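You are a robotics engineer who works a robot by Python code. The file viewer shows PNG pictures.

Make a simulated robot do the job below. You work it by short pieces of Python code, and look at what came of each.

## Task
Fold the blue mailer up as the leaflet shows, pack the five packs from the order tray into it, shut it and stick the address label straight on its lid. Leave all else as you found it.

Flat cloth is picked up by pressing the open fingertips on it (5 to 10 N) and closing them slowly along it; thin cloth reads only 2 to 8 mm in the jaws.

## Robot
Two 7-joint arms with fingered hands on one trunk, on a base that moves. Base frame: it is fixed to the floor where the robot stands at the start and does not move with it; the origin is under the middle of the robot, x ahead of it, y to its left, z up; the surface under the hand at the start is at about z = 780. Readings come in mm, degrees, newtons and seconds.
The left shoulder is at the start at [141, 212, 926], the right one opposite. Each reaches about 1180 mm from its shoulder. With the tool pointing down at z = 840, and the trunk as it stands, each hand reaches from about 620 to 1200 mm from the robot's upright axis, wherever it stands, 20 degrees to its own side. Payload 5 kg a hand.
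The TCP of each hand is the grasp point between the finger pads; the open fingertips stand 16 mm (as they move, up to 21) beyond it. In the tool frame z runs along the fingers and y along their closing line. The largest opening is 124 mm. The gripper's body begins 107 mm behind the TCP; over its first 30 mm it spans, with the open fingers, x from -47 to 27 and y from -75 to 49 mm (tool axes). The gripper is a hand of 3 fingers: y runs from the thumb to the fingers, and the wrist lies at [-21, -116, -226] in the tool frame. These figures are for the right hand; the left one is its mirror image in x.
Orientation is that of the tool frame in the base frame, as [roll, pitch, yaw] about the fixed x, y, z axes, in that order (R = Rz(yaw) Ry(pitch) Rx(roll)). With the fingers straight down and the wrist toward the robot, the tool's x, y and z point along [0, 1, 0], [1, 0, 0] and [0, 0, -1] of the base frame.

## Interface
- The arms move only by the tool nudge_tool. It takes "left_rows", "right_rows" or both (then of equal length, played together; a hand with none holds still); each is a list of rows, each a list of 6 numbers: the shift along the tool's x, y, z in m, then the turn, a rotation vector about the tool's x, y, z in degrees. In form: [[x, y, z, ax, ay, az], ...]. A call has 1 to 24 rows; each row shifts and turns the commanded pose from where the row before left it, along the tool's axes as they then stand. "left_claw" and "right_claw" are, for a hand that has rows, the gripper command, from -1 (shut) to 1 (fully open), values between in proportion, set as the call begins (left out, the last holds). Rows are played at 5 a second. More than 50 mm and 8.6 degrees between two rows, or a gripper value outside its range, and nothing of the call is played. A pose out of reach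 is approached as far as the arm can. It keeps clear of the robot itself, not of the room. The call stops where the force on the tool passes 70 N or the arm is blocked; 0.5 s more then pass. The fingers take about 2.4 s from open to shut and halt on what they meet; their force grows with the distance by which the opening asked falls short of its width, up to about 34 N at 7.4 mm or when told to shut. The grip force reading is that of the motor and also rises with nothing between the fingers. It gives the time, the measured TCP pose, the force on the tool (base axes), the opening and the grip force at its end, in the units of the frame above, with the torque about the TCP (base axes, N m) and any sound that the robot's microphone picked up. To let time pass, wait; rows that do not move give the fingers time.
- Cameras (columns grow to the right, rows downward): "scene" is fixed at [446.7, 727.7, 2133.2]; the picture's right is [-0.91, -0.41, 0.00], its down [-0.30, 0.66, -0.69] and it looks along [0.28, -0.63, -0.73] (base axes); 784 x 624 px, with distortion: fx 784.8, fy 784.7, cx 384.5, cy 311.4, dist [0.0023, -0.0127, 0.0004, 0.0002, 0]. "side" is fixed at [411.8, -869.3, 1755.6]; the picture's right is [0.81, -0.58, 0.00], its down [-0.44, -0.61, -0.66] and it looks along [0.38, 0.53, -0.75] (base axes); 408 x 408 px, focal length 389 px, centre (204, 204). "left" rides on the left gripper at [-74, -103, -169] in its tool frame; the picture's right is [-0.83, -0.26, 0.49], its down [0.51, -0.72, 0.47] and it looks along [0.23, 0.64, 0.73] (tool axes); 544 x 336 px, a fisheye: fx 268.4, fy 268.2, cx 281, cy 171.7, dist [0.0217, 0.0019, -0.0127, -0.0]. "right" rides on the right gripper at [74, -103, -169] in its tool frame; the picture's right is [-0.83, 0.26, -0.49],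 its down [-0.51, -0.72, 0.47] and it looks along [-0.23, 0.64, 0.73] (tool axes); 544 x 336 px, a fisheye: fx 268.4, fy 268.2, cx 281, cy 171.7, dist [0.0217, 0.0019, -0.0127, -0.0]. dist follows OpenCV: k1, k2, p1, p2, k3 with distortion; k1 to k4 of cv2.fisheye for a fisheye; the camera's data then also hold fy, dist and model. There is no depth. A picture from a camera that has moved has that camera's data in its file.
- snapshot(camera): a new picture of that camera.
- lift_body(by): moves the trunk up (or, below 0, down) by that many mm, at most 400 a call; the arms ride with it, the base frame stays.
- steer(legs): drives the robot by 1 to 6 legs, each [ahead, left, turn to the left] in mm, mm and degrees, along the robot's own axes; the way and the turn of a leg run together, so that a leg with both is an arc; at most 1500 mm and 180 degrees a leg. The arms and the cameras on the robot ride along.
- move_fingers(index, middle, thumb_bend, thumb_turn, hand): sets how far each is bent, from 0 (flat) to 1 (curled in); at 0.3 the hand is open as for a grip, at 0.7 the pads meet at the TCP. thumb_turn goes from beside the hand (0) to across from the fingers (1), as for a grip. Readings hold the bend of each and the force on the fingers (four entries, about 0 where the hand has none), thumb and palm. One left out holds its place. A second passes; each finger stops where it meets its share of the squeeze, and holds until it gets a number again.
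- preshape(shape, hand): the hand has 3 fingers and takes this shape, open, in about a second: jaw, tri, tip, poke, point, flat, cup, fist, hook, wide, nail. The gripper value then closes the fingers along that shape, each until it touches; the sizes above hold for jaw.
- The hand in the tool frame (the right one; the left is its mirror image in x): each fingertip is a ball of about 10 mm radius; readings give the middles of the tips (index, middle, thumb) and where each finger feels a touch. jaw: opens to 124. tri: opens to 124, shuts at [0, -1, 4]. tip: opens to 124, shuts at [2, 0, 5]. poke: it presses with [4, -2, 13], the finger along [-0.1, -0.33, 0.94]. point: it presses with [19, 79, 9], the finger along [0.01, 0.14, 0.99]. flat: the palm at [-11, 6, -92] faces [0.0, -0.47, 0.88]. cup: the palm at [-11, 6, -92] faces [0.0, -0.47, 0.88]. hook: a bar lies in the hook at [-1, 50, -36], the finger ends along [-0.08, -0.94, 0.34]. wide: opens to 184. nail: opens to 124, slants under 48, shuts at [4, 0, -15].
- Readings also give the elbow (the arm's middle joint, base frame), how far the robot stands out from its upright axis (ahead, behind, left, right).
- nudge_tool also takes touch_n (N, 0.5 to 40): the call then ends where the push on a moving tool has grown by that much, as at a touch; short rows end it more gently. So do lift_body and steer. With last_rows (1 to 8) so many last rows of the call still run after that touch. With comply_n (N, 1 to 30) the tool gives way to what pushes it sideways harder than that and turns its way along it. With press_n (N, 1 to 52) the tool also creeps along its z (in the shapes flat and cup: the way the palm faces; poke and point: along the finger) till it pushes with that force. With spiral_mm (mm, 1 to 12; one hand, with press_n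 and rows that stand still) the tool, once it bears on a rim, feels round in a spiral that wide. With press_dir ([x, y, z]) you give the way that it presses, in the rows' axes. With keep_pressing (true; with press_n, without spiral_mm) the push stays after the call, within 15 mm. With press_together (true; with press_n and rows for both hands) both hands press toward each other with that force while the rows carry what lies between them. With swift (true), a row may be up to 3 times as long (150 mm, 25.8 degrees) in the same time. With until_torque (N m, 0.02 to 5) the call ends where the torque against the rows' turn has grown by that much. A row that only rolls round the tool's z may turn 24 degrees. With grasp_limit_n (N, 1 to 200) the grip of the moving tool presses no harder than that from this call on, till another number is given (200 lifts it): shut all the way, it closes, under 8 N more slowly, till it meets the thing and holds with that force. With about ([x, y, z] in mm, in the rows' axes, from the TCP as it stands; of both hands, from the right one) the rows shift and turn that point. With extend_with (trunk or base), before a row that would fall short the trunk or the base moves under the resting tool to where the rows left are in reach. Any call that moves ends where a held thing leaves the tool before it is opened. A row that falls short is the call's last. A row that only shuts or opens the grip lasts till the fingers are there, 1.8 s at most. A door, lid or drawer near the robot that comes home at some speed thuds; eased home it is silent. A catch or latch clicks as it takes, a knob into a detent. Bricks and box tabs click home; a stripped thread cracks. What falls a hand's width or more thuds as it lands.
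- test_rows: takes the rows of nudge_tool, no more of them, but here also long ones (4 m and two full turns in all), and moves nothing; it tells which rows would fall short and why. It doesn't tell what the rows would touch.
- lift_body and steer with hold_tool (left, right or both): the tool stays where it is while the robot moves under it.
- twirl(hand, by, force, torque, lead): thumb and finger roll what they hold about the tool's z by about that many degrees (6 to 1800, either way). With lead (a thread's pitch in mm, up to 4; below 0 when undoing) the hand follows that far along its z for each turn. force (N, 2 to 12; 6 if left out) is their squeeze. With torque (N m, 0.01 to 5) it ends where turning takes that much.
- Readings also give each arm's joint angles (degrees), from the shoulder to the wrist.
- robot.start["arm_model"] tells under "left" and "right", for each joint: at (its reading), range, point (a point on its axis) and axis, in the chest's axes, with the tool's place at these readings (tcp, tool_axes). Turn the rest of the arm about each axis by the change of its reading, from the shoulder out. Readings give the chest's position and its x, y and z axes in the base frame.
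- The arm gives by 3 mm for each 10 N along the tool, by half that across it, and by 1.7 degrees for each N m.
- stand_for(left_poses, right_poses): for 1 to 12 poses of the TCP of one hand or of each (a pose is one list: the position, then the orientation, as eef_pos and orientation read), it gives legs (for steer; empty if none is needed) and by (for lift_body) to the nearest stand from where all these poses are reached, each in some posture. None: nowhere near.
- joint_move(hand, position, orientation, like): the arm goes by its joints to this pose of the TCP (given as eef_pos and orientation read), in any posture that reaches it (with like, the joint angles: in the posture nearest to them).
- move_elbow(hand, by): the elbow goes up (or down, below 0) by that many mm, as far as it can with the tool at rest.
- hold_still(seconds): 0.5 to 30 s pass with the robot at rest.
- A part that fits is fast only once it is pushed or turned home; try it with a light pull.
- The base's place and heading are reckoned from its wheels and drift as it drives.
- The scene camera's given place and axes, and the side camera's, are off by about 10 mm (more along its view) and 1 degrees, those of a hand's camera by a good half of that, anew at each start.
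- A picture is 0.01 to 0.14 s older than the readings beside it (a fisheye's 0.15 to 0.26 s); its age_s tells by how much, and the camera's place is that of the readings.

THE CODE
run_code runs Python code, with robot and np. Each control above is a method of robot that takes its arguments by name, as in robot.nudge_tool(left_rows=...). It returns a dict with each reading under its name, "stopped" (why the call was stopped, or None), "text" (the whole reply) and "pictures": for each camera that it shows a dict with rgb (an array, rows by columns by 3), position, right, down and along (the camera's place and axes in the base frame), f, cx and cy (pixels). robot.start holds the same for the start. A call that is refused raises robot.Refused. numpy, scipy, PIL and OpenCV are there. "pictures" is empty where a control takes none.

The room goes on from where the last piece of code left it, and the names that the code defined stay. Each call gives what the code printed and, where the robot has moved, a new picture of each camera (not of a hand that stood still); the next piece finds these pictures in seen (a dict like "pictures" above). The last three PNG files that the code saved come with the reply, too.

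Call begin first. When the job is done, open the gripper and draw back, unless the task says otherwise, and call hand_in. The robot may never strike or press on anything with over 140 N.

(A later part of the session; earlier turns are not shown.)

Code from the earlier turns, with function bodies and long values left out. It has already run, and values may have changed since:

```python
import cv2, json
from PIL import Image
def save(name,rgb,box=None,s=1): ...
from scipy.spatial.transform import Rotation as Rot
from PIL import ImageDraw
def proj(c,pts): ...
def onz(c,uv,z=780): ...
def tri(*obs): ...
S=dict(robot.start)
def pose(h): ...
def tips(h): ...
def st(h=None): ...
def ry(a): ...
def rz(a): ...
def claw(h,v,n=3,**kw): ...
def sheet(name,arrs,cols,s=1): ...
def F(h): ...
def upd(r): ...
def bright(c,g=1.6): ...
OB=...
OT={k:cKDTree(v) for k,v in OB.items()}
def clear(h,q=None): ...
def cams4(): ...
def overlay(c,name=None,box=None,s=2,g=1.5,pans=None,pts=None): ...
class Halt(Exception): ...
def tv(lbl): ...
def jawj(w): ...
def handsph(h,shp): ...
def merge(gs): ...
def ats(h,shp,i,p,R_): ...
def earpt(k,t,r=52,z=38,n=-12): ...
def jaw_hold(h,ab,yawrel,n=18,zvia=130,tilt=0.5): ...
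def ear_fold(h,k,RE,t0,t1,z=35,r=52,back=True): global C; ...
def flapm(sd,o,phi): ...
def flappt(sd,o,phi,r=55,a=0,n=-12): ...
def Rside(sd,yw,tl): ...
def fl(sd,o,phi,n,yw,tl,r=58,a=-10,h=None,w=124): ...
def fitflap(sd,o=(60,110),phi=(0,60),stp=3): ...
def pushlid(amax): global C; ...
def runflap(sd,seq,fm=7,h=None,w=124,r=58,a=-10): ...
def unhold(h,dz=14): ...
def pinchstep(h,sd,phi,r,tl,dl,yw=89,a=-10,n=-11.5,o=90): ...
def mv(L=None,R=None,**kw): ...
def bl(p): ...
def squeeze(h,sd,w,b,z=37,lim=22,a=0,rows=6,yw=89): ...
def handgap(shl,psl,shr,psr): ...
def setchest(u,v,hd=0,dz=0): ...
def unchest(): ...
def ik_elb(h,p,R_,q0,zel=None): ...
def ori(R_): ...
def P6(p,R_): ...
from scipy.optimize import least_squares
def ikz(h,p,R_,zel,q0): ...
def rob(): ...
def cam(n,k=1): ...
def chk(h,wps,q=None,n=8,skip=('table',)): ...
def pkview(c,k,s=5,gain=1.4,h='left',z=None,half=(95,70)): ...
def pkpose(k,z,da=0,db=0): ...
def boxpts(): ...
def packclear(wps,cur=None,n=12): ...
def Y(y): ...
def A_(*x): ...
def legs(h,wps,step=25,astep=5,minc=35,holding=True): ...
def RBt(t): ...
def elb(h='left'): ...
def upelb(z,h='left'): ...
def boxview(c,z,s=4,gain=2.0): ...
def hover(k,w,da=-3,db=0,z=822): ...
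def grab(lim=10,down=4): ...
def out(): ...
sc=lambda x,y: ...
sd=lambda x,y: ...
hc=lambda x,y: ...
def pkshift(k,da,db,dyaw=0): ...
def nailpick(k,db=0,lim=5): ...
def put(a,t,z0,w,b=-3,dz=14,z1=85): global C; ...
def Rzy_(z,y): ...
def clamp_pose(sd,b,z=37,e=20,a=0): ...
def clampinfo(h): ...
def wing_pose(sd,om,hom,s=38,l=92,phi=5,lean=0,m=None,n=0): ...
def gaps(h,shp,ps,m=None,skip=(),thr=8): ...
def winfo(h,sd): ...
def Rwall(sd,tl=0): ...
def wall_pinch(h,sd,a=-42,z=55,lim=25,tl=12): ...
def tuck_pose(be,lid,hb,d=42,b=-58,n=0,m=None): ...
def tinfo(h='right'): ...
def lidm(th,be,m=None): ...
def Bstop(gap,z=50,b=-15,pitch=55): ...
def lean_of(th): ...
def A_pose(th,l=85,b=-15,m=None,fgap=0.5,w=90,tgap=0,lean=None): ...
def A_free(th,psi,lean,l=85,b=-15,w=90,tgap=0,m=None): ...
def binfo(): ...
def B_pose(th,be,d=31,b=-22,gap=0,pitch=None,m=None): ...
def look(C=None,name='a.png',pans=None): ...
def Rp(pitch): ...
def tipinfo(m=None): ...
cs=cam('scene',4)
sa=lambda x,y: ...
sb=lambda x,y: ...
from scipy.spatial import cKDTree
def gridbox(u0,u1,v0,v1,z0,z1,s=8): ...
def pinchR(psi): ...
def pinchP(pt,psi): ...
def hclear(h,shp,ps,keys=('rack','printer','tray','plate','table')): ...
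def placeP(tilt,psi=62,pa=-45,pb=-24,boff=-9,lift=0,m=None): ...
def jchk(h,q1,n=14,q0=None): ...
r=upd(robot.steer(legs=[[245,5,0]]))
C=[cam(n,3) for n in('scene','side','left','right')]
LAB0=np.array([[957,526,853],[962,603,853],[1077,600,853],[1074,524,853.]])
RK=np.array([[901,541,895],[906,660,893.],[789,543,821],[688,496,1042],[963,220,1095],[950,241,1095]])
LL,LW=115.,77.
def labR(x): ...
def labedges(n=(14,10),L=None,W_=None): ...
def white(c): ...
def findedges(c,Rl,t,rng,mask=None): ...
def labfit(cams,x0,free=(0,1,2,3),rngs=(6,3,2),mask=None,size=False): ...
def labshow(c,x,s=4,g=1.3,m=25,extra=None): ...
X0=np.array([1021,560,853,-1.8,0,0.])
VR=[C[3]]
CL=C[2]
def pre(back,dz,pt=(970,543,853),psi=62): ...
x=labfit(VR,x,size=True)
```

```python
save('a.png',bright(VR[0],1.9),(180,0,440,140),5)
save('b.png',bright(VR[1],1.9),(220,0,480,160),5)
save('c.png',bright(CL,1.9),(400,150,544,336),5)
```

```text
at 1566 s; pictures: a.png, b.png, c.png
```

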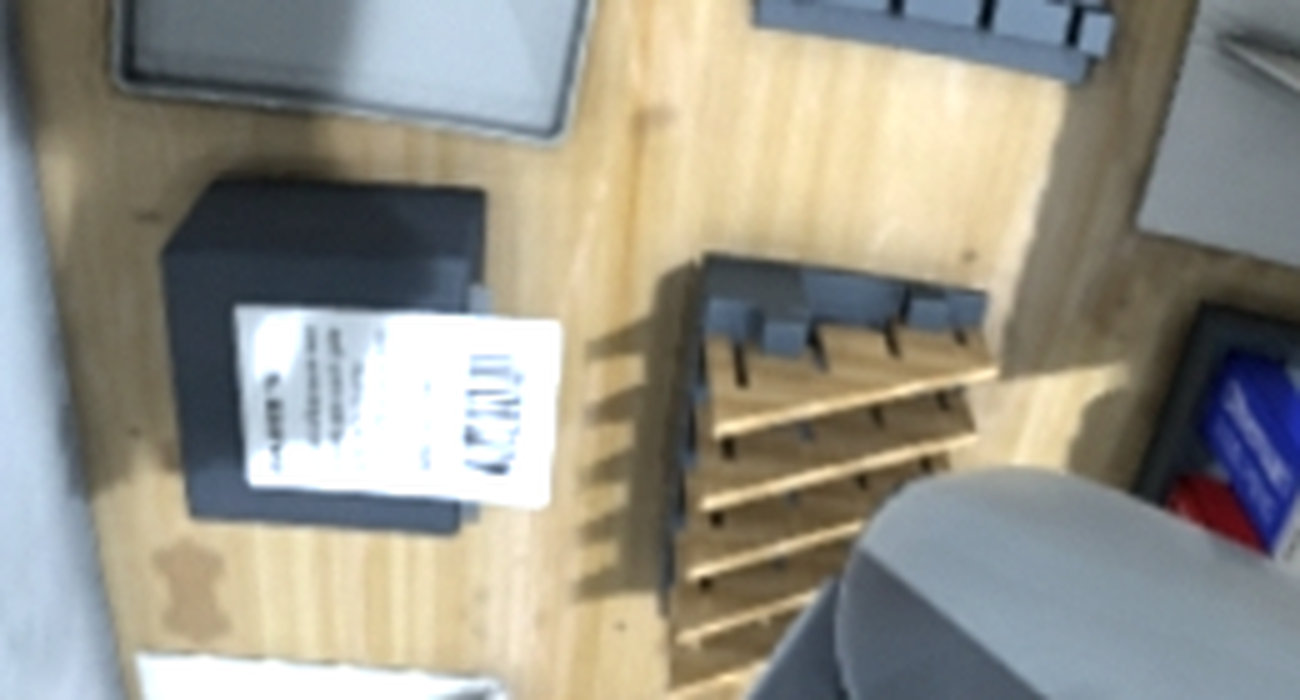

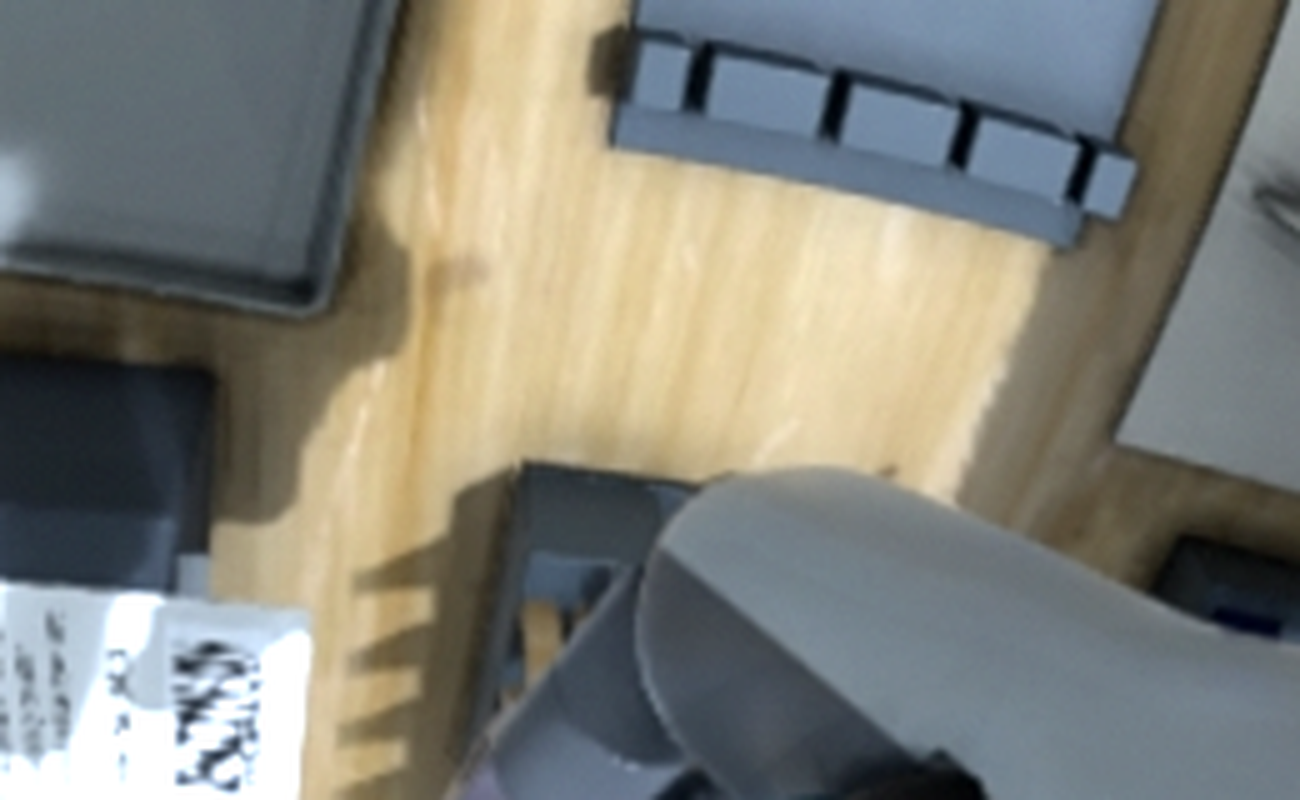

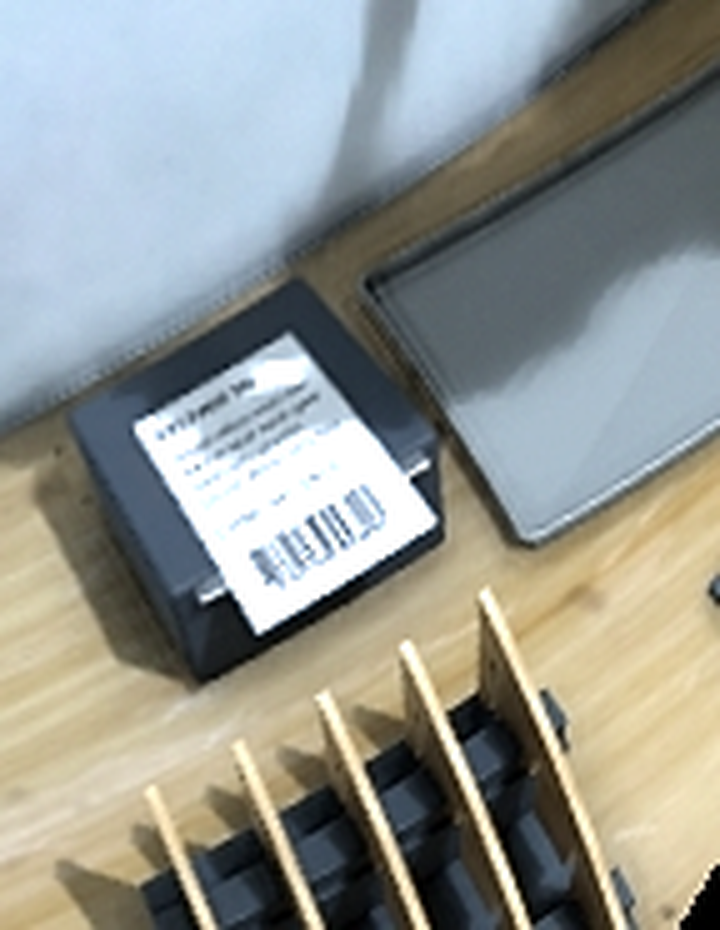

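```python
pa=lambda x,y:(x/5+180-.5,y/5-.5); pb=lambda x,y:(x/5+220-.5,y/5-.5)
for n,a,b in [('ridge near end',(1108,58),(1118,220)),('plate corner far',(755,24),(613,146)),('plate corner near',(1078,82),(1072,248)),('rack base corner',(705,255),(524,463)),('rack block top',(708,302),(530,553)),('tray corner',(560,138),(318,315)),('tear bar',(490,287),(210,555))]:
    p,e=tri((VR[0],pa(*a)),(VR[1],pb(*b))); print(n,p.round(),e)
print('ridge far end',onz(VR[1],pb(630,100),800).round(),onz(VR[1],pb(637,38),800).round(),'div top',onz(VR[0],pa(715,435),893).round(), 'rack base',onz(VR[1],pb(524,463),782).round())
print(tri((cs,sa(975,345)),(VR[1],pb(660,72))))
```

```text
ridge near end [767. 419. 785.] [0.0, 0.0]
plate corner far [898. 431. 771.] [0.6, 0.6]
plate corner near [775. 432. 780.] [0.2, 0.2]
rack base corner [907. 530. 769.] [0.5, 0.5]
rack block top [907. 531. 812.] [0.3, 0.3]
tray corner [966. 473. 799.] [0.7, 0.7]
tear bar [987. 514. 847.] [0.5, 0.5]
ridge far end [901. 410. 800.] [902. 395. 800.] div top [907. 541. 893.] rack base [909. 522. 782.]
(array([895., 403., 798.]), [0.2, 0.2])
at 1566 s; pictures: none, as the robot has not moved
```

```python
g=gridbox(785,909,538,664,780,896,4); g=g[g[:,2]<=821+(g[:,0]-789)*74/116+2]
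OB['rack']=np.vstack([g,gridbox(785,910,522,540,780,835,4)])
OB['printer']=np.vstack([gridbox(994,1104,503,626,780,850,4),gridbox(987,994,512,618,843,849,3)])
OB['tray']=np.vstack([gridbox(955,1120,380,478,780,796,6),gridbox(935,1120,195,380,780,796,8)])
OB['plate']=np.vstack([gridbox(772,903,265,415,780,800,6),gridbox(772,900,415,435,780,786,6)])
for k in OB: OT[k]=cKDTree(OB[k])
XL=x.copy(); ZL=851.0
GP=labR(XL)@A_(-47,-24,0)+A_(XL[0],XL[1],ZL); print(GP)
for psi in (58,62): print(psi,hclear('right','tip30',pinchP(GP,psi)),hclear('right','tip30',pinchP((955,505,ZL),psi)),hclear('right','tip0',pinchP(GP,psi)))
PSI=60
print(upelb(1300,'right'))
legs('right',[pinchP((955,505,925),PSI)],holding=False)
print(upelb(1240,'right'),clear('right'))
VR.append(cam('right',3)); x=labfit(VR[2:],XL,free=(0,1,3)); x=labfit(VR,x,size=True)
r=mv(R=[pinchP((955,505,ZL+6),PSI)],step=6,touch_n=3); print(r['stopped'],clear('right'))
VR.append(cam('right',3)); C=cams4()
sheet('a.png',[labshow(VR[2],x,m=50),labshow(VR[3],x,m=50,extra=tips('right'))],2)
```

```text
[973.6 540.4 851. ]
58 {'rack': (13, 'm1'), 'printer': (16, 'i3'), 'tray': (15, 'i1'), 'plate': (30, 'i1'), 'table': (21, 'i1')} {'rack': (32, 'i3'), 'printer': (30, 't2'), 'tray': (17, 'i2'), 'plate': (7, 'i1'), 'table': (21, 'i1')} {'rack': (13, 'm1'), 'printer': (4, 'i3'), 'tray': (24, 'i1'), 'plate': (30, 'i1'), 'table': (27, 'm1')}
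62 {'rack': (16, 'm1'), 'printer': (16, 'i3'), 'tray': (12, 'i1'), 'plate': (30, 'palm'), 'table': (21, 'i1')} {'rack': (32, 'i3'), 'printer': (30, 't2'), 'tray': (16, 'i2'), 'plate': (8, 'i1'), 'table': (21, 'i1')} {'rack': (16, 'm1'), 'printer': (4, 'i3'), 'tray': (21, 'i1'), 'plate': (30, 'palm'), 'table': (27, 'm1')}
[759.0, -91.0, 1302.0]
[951.0, 502.0, 925.0] w 30.1 elb [760.0, -86.0, 1230.0] [116, 19, -112, 102, 53, -24, -128] {'penleaf': (68, 'fore'), 'shelf': (44, 'fore'), 'rack': (85, 'hand'), 'plate': (74, 'hand')}
[760.0, -86.0, 1230.0] {'penleaf': (68, 'fore'), 'shelf': (44, 'fore'), 'rack': (85, 'hand'), 'plate': (74, 'hand')}
lab [1025.5, 562.7, 850.6, -2.8, 0.0, 0.0, 115.0, 77.0] n [31] med res 0.14
lab [1023.2, 563.6, 849.4, -1.9, 0.0, 0.0, 114.8, 78.8] n [38, 35, 34] med res 0.17
right p [950.1 501.6 855.8] y [-0.18, 0.02, -0.98] z [0.51, 0.86, -0.08] F [ 0.4 -0.1  0.4] w 30.1 g 0.0 elb [ 759.  -83. 1168.] q [109.0, 18.0, -112.0, 98.0, 46.0, -23.0, -126.0]
None {'penleaf': (45, 'fore'), 'shelf': (53, 'fore'), 'table': (25, 'hand'), 'rack': (68, 'hand'), 'tray': (41, 'hand'), 'plate': (6, 'hand')}
at 1572 s; pictures: scene, right, side, a.png
```

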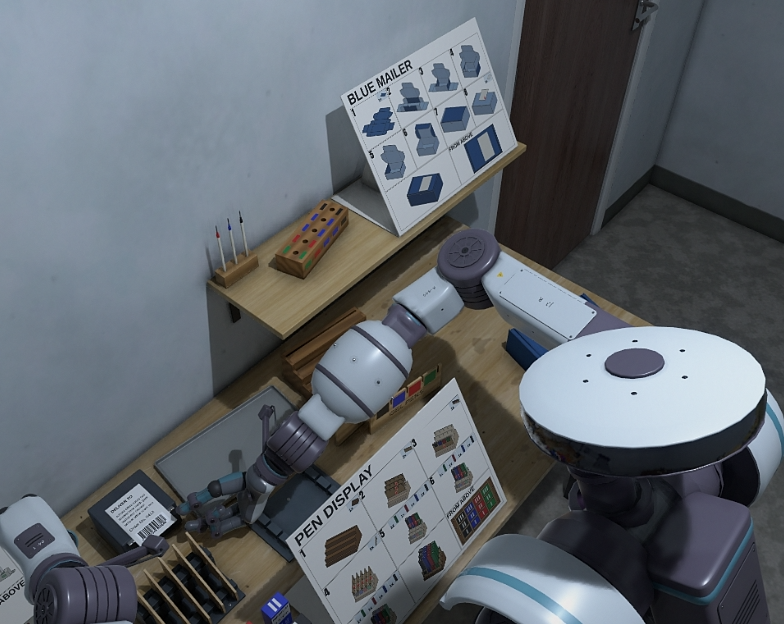

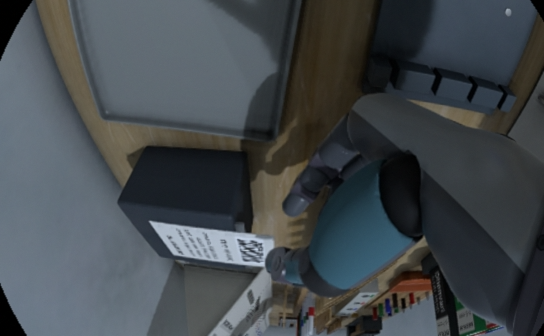

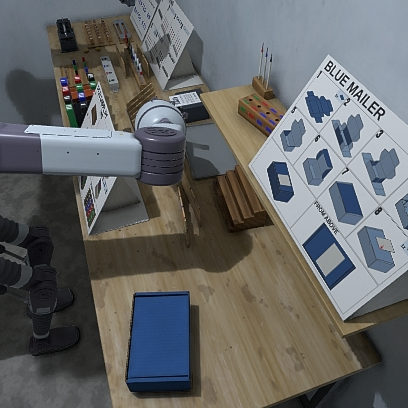

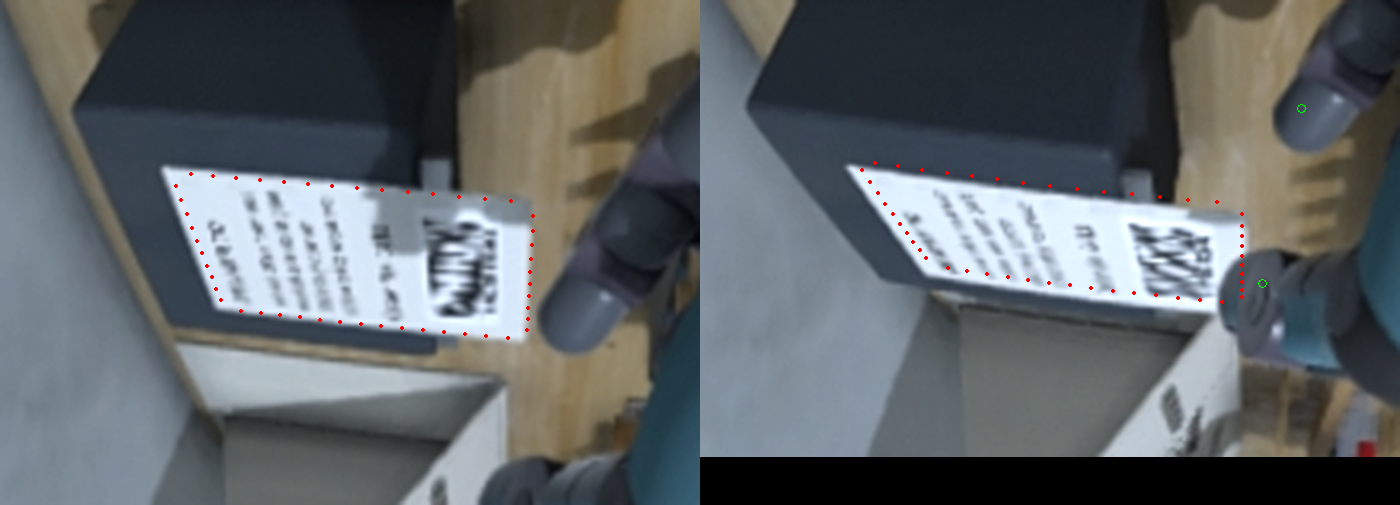

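```python
x1=labfit(VR[3:],x,free=(0,1,2,3))
x2=labfit(VR[1:],x1,free=(0,1,2,3,4,5),size=True)
x3=labfit(VR,x1,free=(0,1,2,3,4,5),size=True)
for xx in (x1,x2,x3): print((labR(xx)@A_(-57.5,-38.5,0)+xx[:3]).round(1),(labR(xx)@A_(-47,-24,0)+xx[:3]).round(1))
xl=labfit([C[2]],XL+[2,-9,2,0,0,0],free=(0,1,3))
sheet('a.png',[labshow(VR[3],x2,m=50,extra=tips('right')),labshow(C[2],xl,m=45,extra=tips('right'))],2)
```

```text
lab [1020.3, 554.9, 856.4, -2.1, 0.0, 0.0, 115.0, 77.0] n [37] med res 0.17
lab [1020.3, 555.2, 856.5, -2.5, -0.1, -0.6, 114.7, 80.1] n [44, 36, 37] med res 0.29
lab [1020.7, 559.1, 854.6, -2.6, -0.6, 0.8, 115.1, 77.2] n [48, 45, 28, 37] med res 0.39
[961.4 518.5 856.4] [972.5 532.6 856.4]
[961.2 519.3 856.7] [972.3 533.3 856.6]
[961.5 523.2 853.4] [972.7 537.2 853.8]
lab [1023.8, 554.7, 852.6, -2.2, 0.0, 0.0, 115.0, 77.0] n [48] med res 0.01
at 1572 s; pictures: a.png
```

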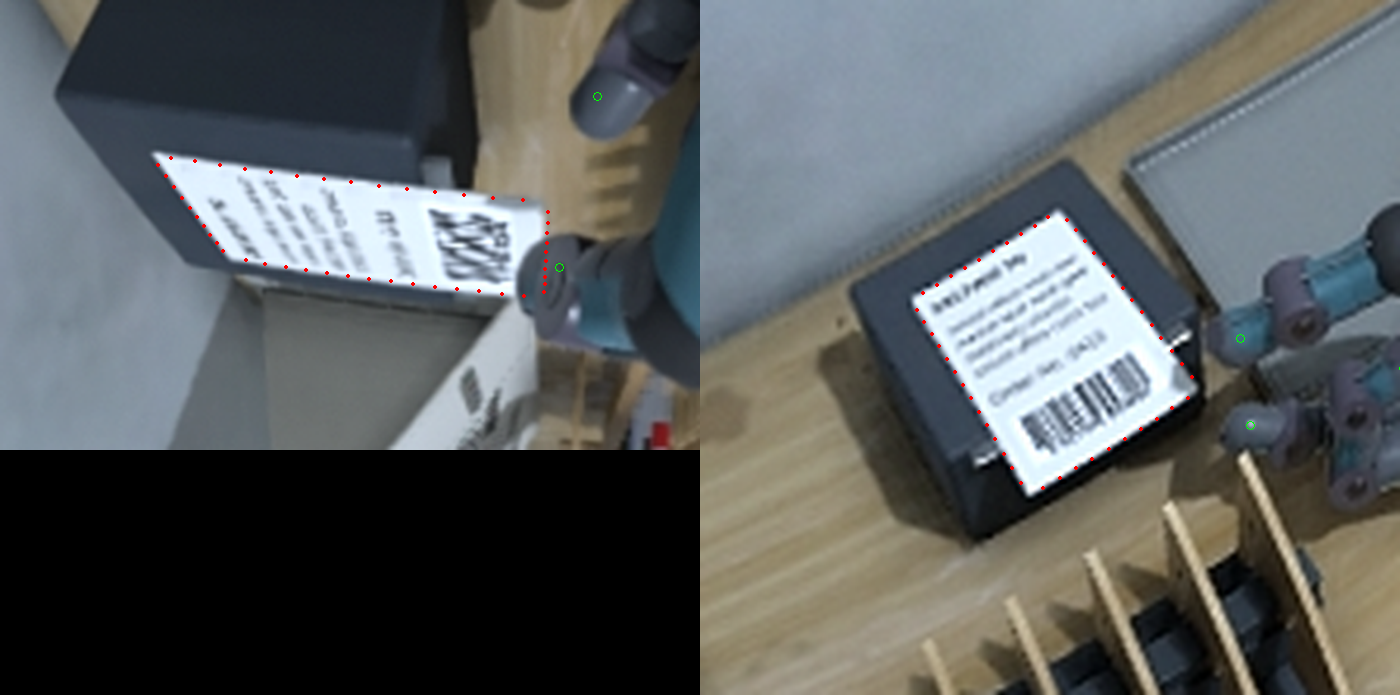

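```python
xj=labfit([VR[3],C[2]],x1,free=(0,1,2,3))
XL=xj.copy(); GP=labR(XL)@A_(-47,-23.5,0)+XL[:3]; print(GP)
print(hclear('right','tip30',pinchP(GP,PSI)))
r=mv(R=[pinchP(GP-A_(10,16,0),PSI),pinchP(GP,PSI)],step=3,touch_n=2); print(r['stopped'],clear('right'))
C=[cam(n,2) for n in('scene','side','left','right')]
xj=labfit(C[2:],XL,free=(0,1,2,3),mask=lambda P:~((P[:,0]<-25)&(P[:,1]<10)))
print([ (labR(xj).T@(t-xj[:3])).round(1) for t in tips('right')])
sheet('a.png',[labshow(C[3],xj,m=50,extra=tips('right')),labshow(C[2],xj,m=35,extra=tips('right')),labshow(C[0],xj,m=35,extra=tips('right'))],3)
```

```text
lab [1021.0, 555.7, 856.1, -2.2, 0.0, 0.0, 115.0, 77.0] n [38, 48] med res 0.22
[973.2 534.  856.1]
{'rack': (17, 'm1'), 'printer': (14, 'i3'), 'tray': (16, 'i1'), 'plate': (29, 'palm'), 'table': (25, 'i1')}
right p [969.7 530.6 856.5] y [-0.19, 0.01, -0.98] z [0.5, 0.86, -0.08] F [-0.4 -0.3 -0.4] w 30.1 g 0.0 elb [ 766.  -45. 1183.] q [111.0, 14.0, -114.0, 93.0, 50.0, -20.0, -128.0]
None {'penleaf': (63, 'fore'), 'shelf': (35, 'fore'), 'table': (24, 'hand'), 'rack': (38, 'hand'), 'printer': (64, 'hand'), 'tray': (26, 'hand'), 'plate': (22, 'hand')}
lab [1020.2, 556.0, 858.6, -2.0, 0.0, 0.0, 115.0, 77.0] n [37, 31] med res 0.05
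[array([-49.9, -23.7, -26.5]), array([-86.5, -71.6,   8.6]), array([-43.3, -24.2,  23.2])]
at 1575 s; pictures: scene, right, side
```

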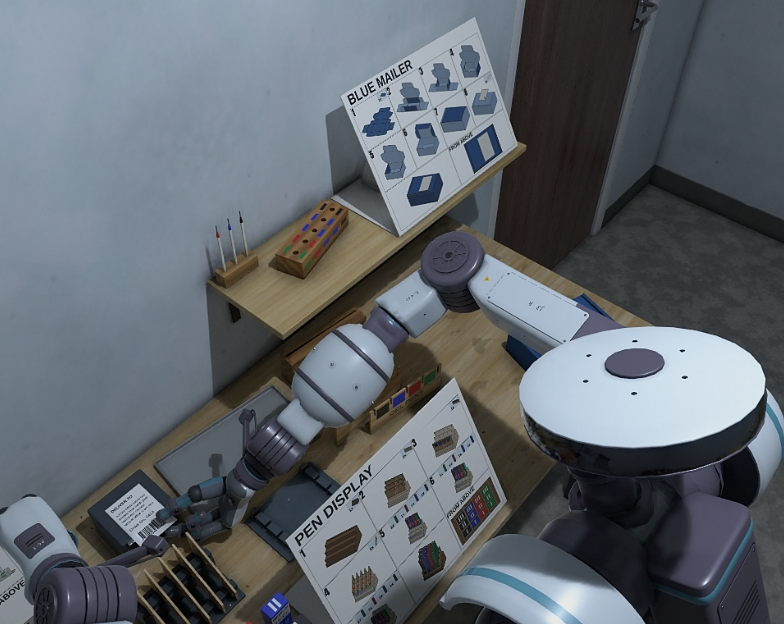

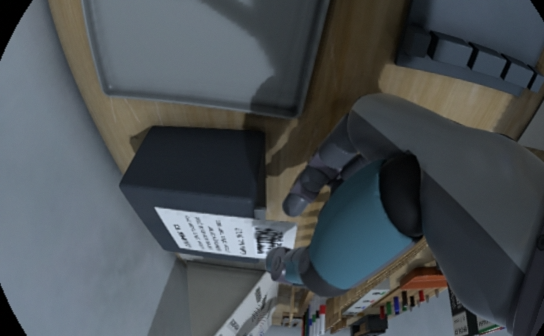

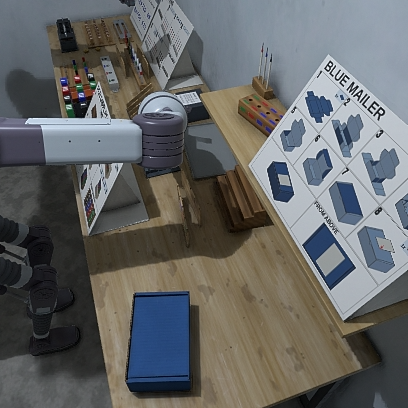

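```python
claw('right',9/62-1,5); print(S['right_width'],S['right_fingertips'],S['right_finger forces'],F('right'))
C=[cam(n,2) for n in('scene','side','left','right')]
xj=labfit(C[2:],XL,free=(0,1,2,3),mask=lambda P:~((P[:,0]<-25)&(P[:,1]<10)))
print([ (labR(xj).T@(t-xj[:3])).round(1) for t in tips('right')])
sheet('a.png',[labshow(C[3],xj,m=40,extra=tips('right')),labshow(C[2],xj,m=30,extra=tips('right'))],2)
```

```text
10.7 [[3.8, 8.0, 3.2], [-12.9, -2.3, -70.1], [0.6, -11.5, 1.9]] [0.6, 0.0, 0.0, 0.1, 0.5, 0.1] [-0.2 -0.5  0.2]
lab [1021.1, 556.9, 859.1, -1.0, 0.0, 0.0, 115.0, 77.0] n [38, 32] med res 0.20
[array([-47.3, -26.7, -11.3]), array([-94.9, -82.7,   7.7]), array([-47. , -26.5,   8.5])]
at 1577 s; pictures: scene, right, side, a.png
```

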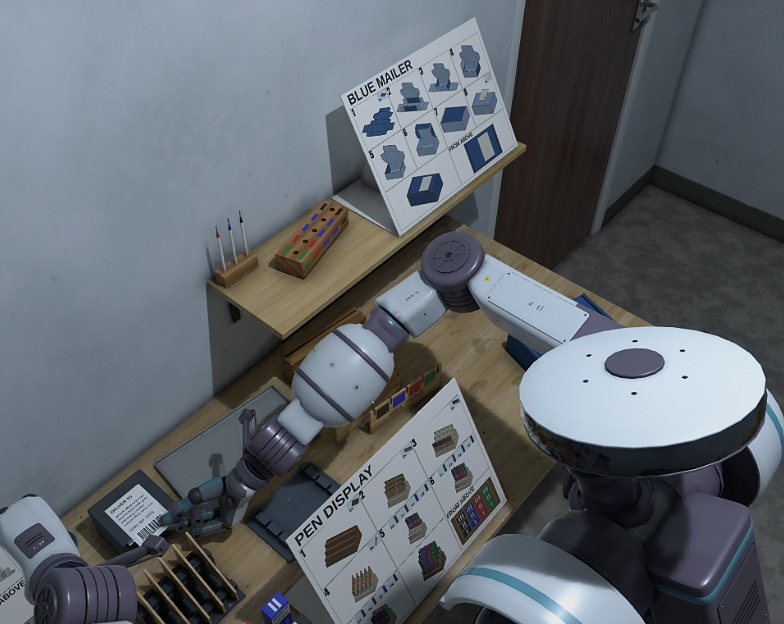

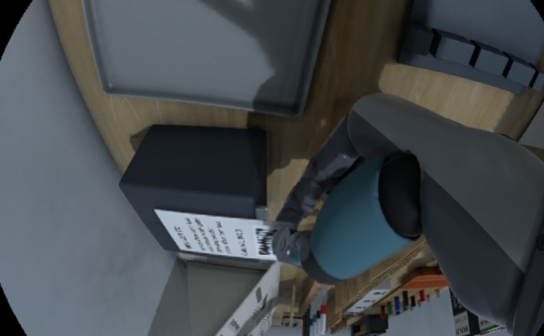

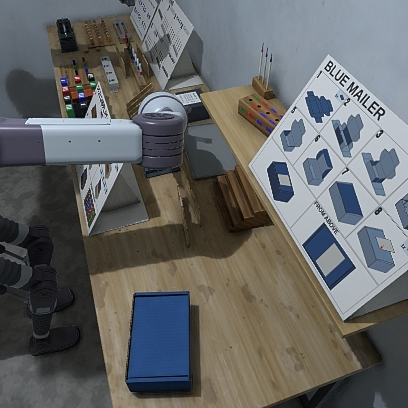

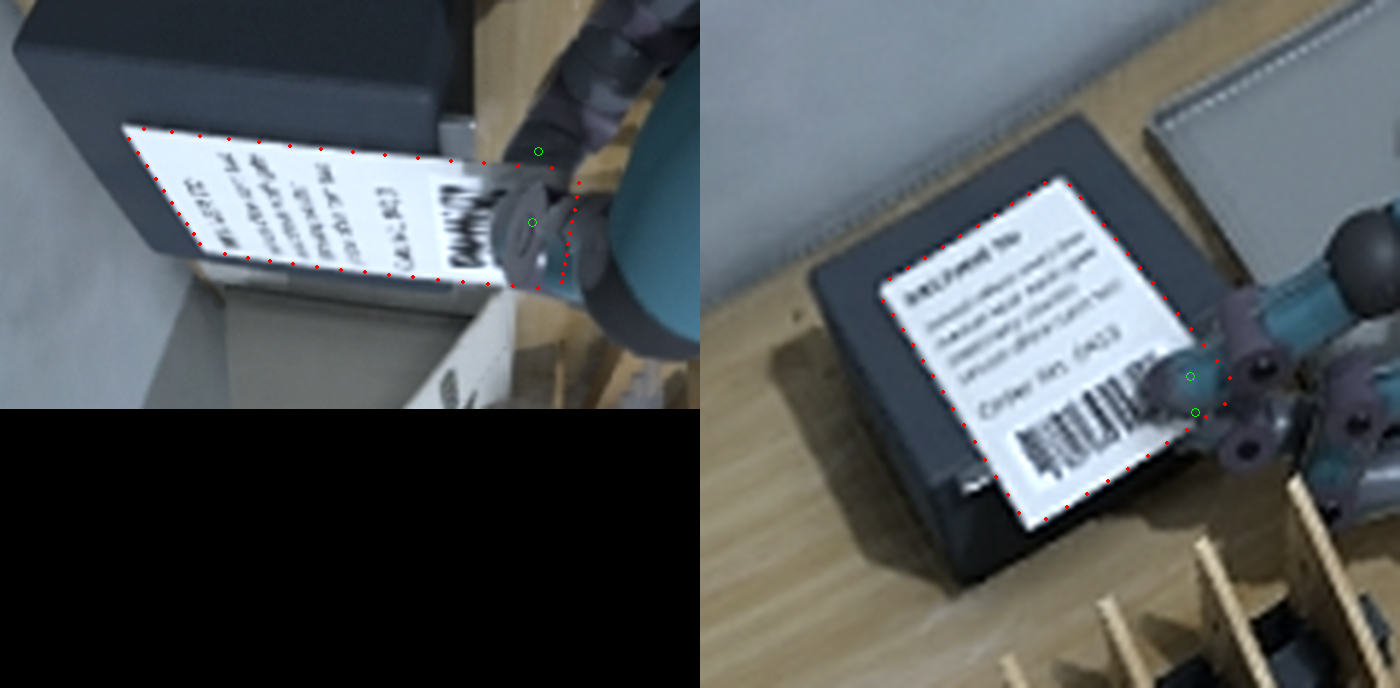

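```python
claw('right',-1,6,grasp_limit_n=15); print(S['right_width'],S['right_fingertips'],S['right_finger forces'],S['right_grip_force'],F('right'))
p,R_=pose('right')
r=mv(R=[p+A_(0,0,6),p+A_(0,0,25)],step=3); print(r['stopped'],S['right_width'],S['right_fingertips'],S['right_finger forces'])
C=[cam(n,2) for n in('scene','side','left','right')]
x0=xj+[0,0,25,0,0,0]
sheet('a.png',[labshow(C[3],x0,m=50,extra=tips('right')),labshow(C[2],x0,m=35,extra=tips('right'))],2)
```

```text
5.5 [[3.9, 5.8, 3.4], [-12.5, -2.4, -71.5], [-0.1, -8.4, 2.1]] [10.0, 0.1, 0.1, 0.0, 10.0, 0.1] 15.0 [ 0.5 -0.2 -0.8]
right p [968.3 532.  881.4] y [-0.19, 0.01, -0.98] z [0.5, 0.86, -0.08] F [ 0.1 -0.5  0.4] w 5.5 g 15.2 elb [ 769.  -45. 1199.] q [112.0, 14.0, -114.0, 94.0, 53.0, -21.0, -129.0]
None 5.5 [[3.9, 5.8, 3.4], [-12.5, -2.4, -71.5], [-0.1, -8.4, 2.1]] [10.1, 0.1, 0.0, 0.0, 10.2, 0.1]
at 1581 s; pictures: scene, right, side, a.png
```

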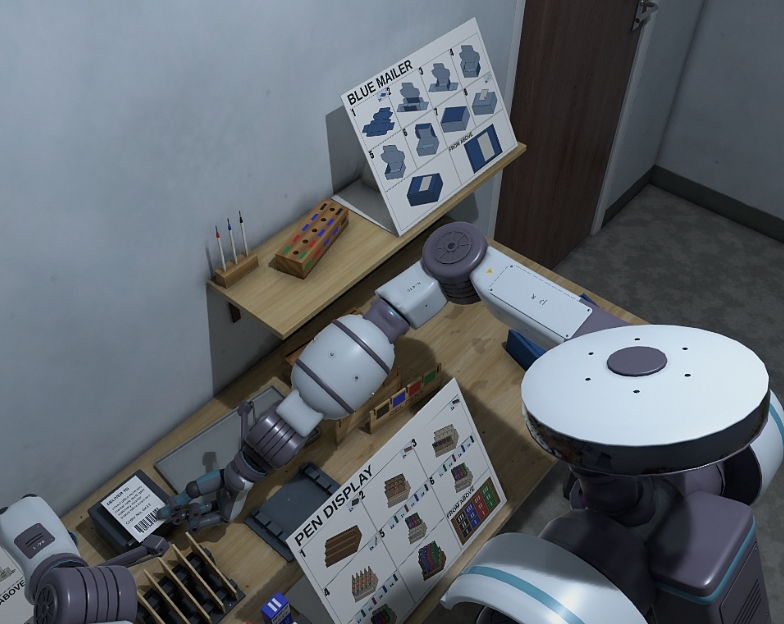

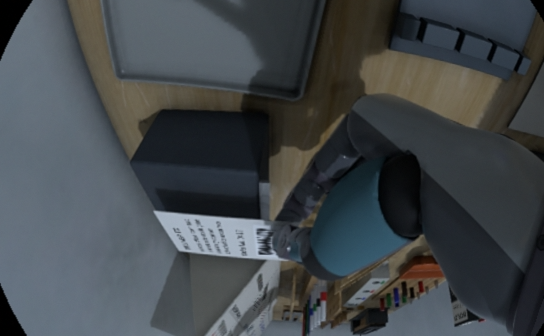

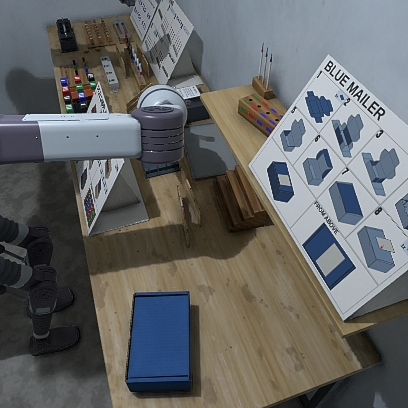

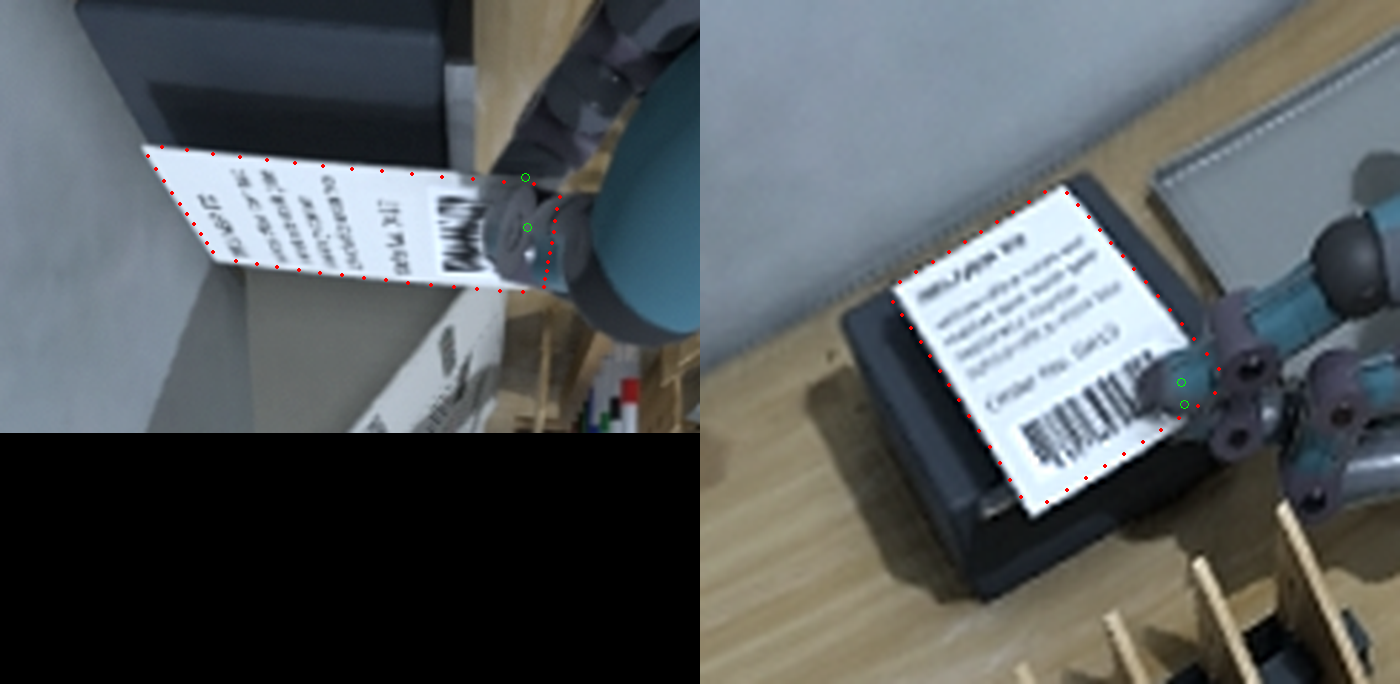

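```python
MK=lambda P:~((P[:,0]<-25)&(P[:,1]<10))
def inhand(x):
    p,R_=pose('right'); return (R_.T@(x[:3]-p),R_.T@labR(x))
def labnow(IH):
    p,R_=pose('right'); Rl=R_@IH[1]; e=Rot.from_matrix(Rl).as_euler('ZYX',degrees=True); return np.r_[p+R_@IH[0],e]
xh=labfit(C[2:],x0,free=(0,1,2,3,4,5),mask=MK); IH=inhand(xh); print(IH[0].round(1),IH[1].round(3))
p,R_=pose('right')
wps=[(p+A_(-10,-14,50),R_),(p+A_(-20,-30,130),R_),(p+A_(-20,-35,220),R_),(p+A_(-20,-35,300),R_)]
chk('right',wps)
legs('right',wps,step=15,holding=False); print(S['right_width'],S['right_finger forces'])
C=[cam(n,2) for n in('scene','side','left','right')]
x0=labnow(IH); print(x0.round(1)); xh2=labfit(C[3:],x0,free=(0,1,2,3,4,5),mask=MK)
sheet('a.png',[labshow(C[3],x0,m=50,extra=tips('right')),labshow(C[0],x0,m=35,extra=tips('right'))],2)
```

```text
lab [1020.1, 556.5, 883.7, -1.9, -1.9, 0.8, 115.0, 77.0] n [38, 34] med res 0.17
[ 31.3 -11.7  46.7] [[ 0.9 -0.5 -0.2]
 [-0.2 -0.  -1. ]
 [ 0.5  0.9 -0.1]]
[958.0, 518.0, 931.0] q [117, 17, -113, 100, 56, -22, -128] elb [765.0, -67.0, 1239.0] e0 {'penleaf': (66, 'fore'), 'shelf': (32, 'fore'), 'rack': (48, 'hand'), 'printer': (70, 'hand'), 'tray': (53, 'hand'), 'plate': (45, 'hand')}
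[948.0, 502.0, 1011.0] q [125, 19, -113, 105, 63, -24, -129] elb [756.0, -89.0, 1305.0] e0 {'penleaf': (79, 'fore'), 'shelf': (41, 'fore'), 'rack': (74, 'hand')}
[948.0, 497.0, 1101.0] q [134, 20, -112, 107, 78, -24, -136] elb [739.0, -97.0, 1377.0] e0 {'shelf': (59, 'cam')}
[948.0, 497.0, 1181.0] q [139, 22, -108, 107, 91, -28, -145] elb [723.0, -104.0, 1417.0] e0 {}
[959.0, 517.0, 932.0] w 5.5 elb [767.0, -69.0, 1243.0] [117, 17, -113, 100, 55, -22, -128] {'penleaf': (76, 'fore'), 'shelf': (39, 'fore'), 'rack': (72, 'hand'), 'plate': (82, 'hand')}
[947.0, 503.0, 1010.0] w 5.5 elb [759.0, -90.0, 1304.0] [125, 20, -113, 106, 63, -24, -129] {'shelf': (57, 'cam')}
[950.0, 496.0, 1103.0] w 5.4 elb [738.0, -98.0, 1378.0] [135, 21, -112, 107, 78, -24, -136] {}
[947.0, 497.0, 1181.0] w 5.2 elb [725.0, -108.0, 1417.0] [140, 22, -108, 107, 92, -28, -145] {}
5.2 [10.4, 0.0, 0.1, 0.0, 10.4, 0.1]
[ 998.3  521.8 1183.7   -1.6   -1.9    0.8]
lab [1001.9, 529.3, 1180.7, -0.3, -0.8, 1.6, 115.0, 77.0] n [36] med res 0.02
at 1588 s; pictures: scene, right, side, a.png
```

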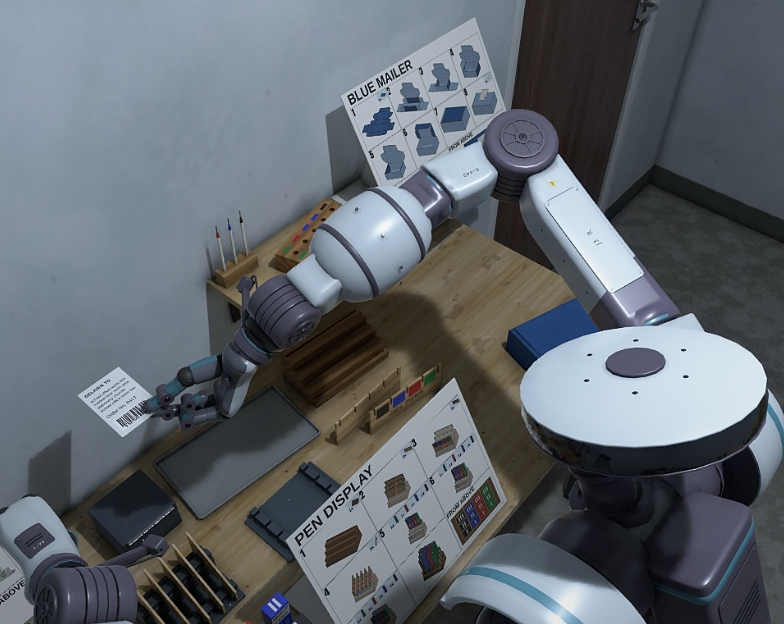

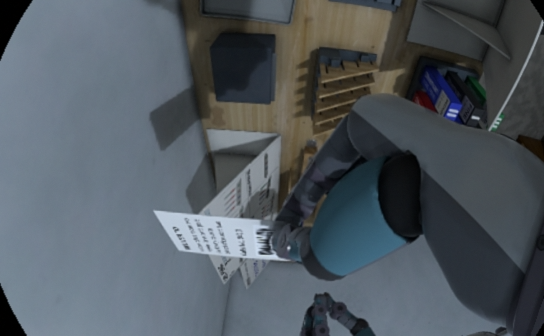

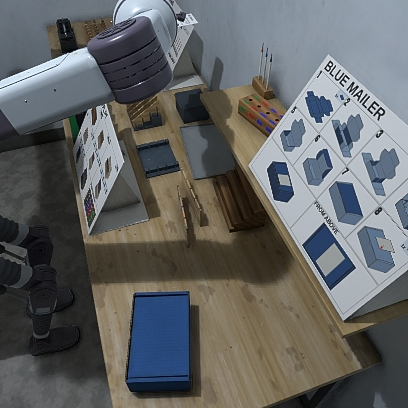

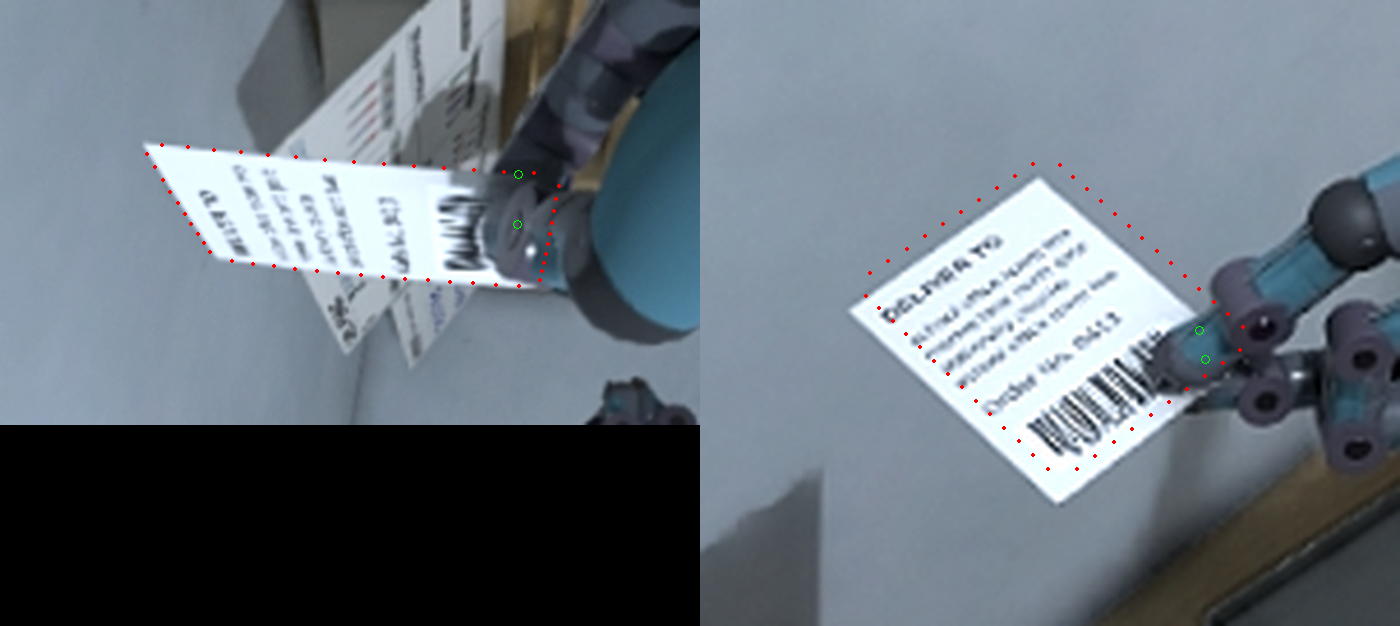

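```python
r=upd(robot.steer(legs=[[-285,0,0]])); print(r['stopped'],rob(),S['right_width'])
if not r['stopped']:
    r=upd(robot.steer(legs=[[0,-630,0]])); print(r['stopped'],rob(),S['right_width'],S['right_finger forces'])
st(); print(clear('left'),clear('right'))
C=[cam(n,2) for n in('scene','side','left','right')]
x0=labnow(IH)
sheet('a.png',[labshow(C[3],x0,m=50,extra=tips('right')),labshow(C[0],x0,m=35,extra=tips('right'))],2)
```

```text
None [-53.1 257.6  -0.3] 5.2
None [ -62.1 -368.3   -0.8] 5.2 [10.4, 0.1, 0.0, 0.0, 10.4, 0.0]
left p [ 597.6  109.9 1181. ] y [0.91, -0.01, 0.42] z [0.42, -0.01, -0.91] F [ 0.8 -0.8  0.4] w 0.0 g 33.9 elb [  -2.  320. 1284.] q [86.0, 98.0, -50.0, 125.0, 61.0, -44.0, 44.0]
right p [ 659.1 -128.8 1180.6] y [-0.19, 0.01, -0.98] z [0.49, 0.87, -0.08] F [0.2 0.5 0.5] w 5.2 g 14.5 elb [ 431. -730. 1414.] q [140.0, 22.0, -108.0, 107.0, 92.0, -28.0, -145.0]
{} {}
at 1596 s; pictures: scene, right, left, side, a.png
```

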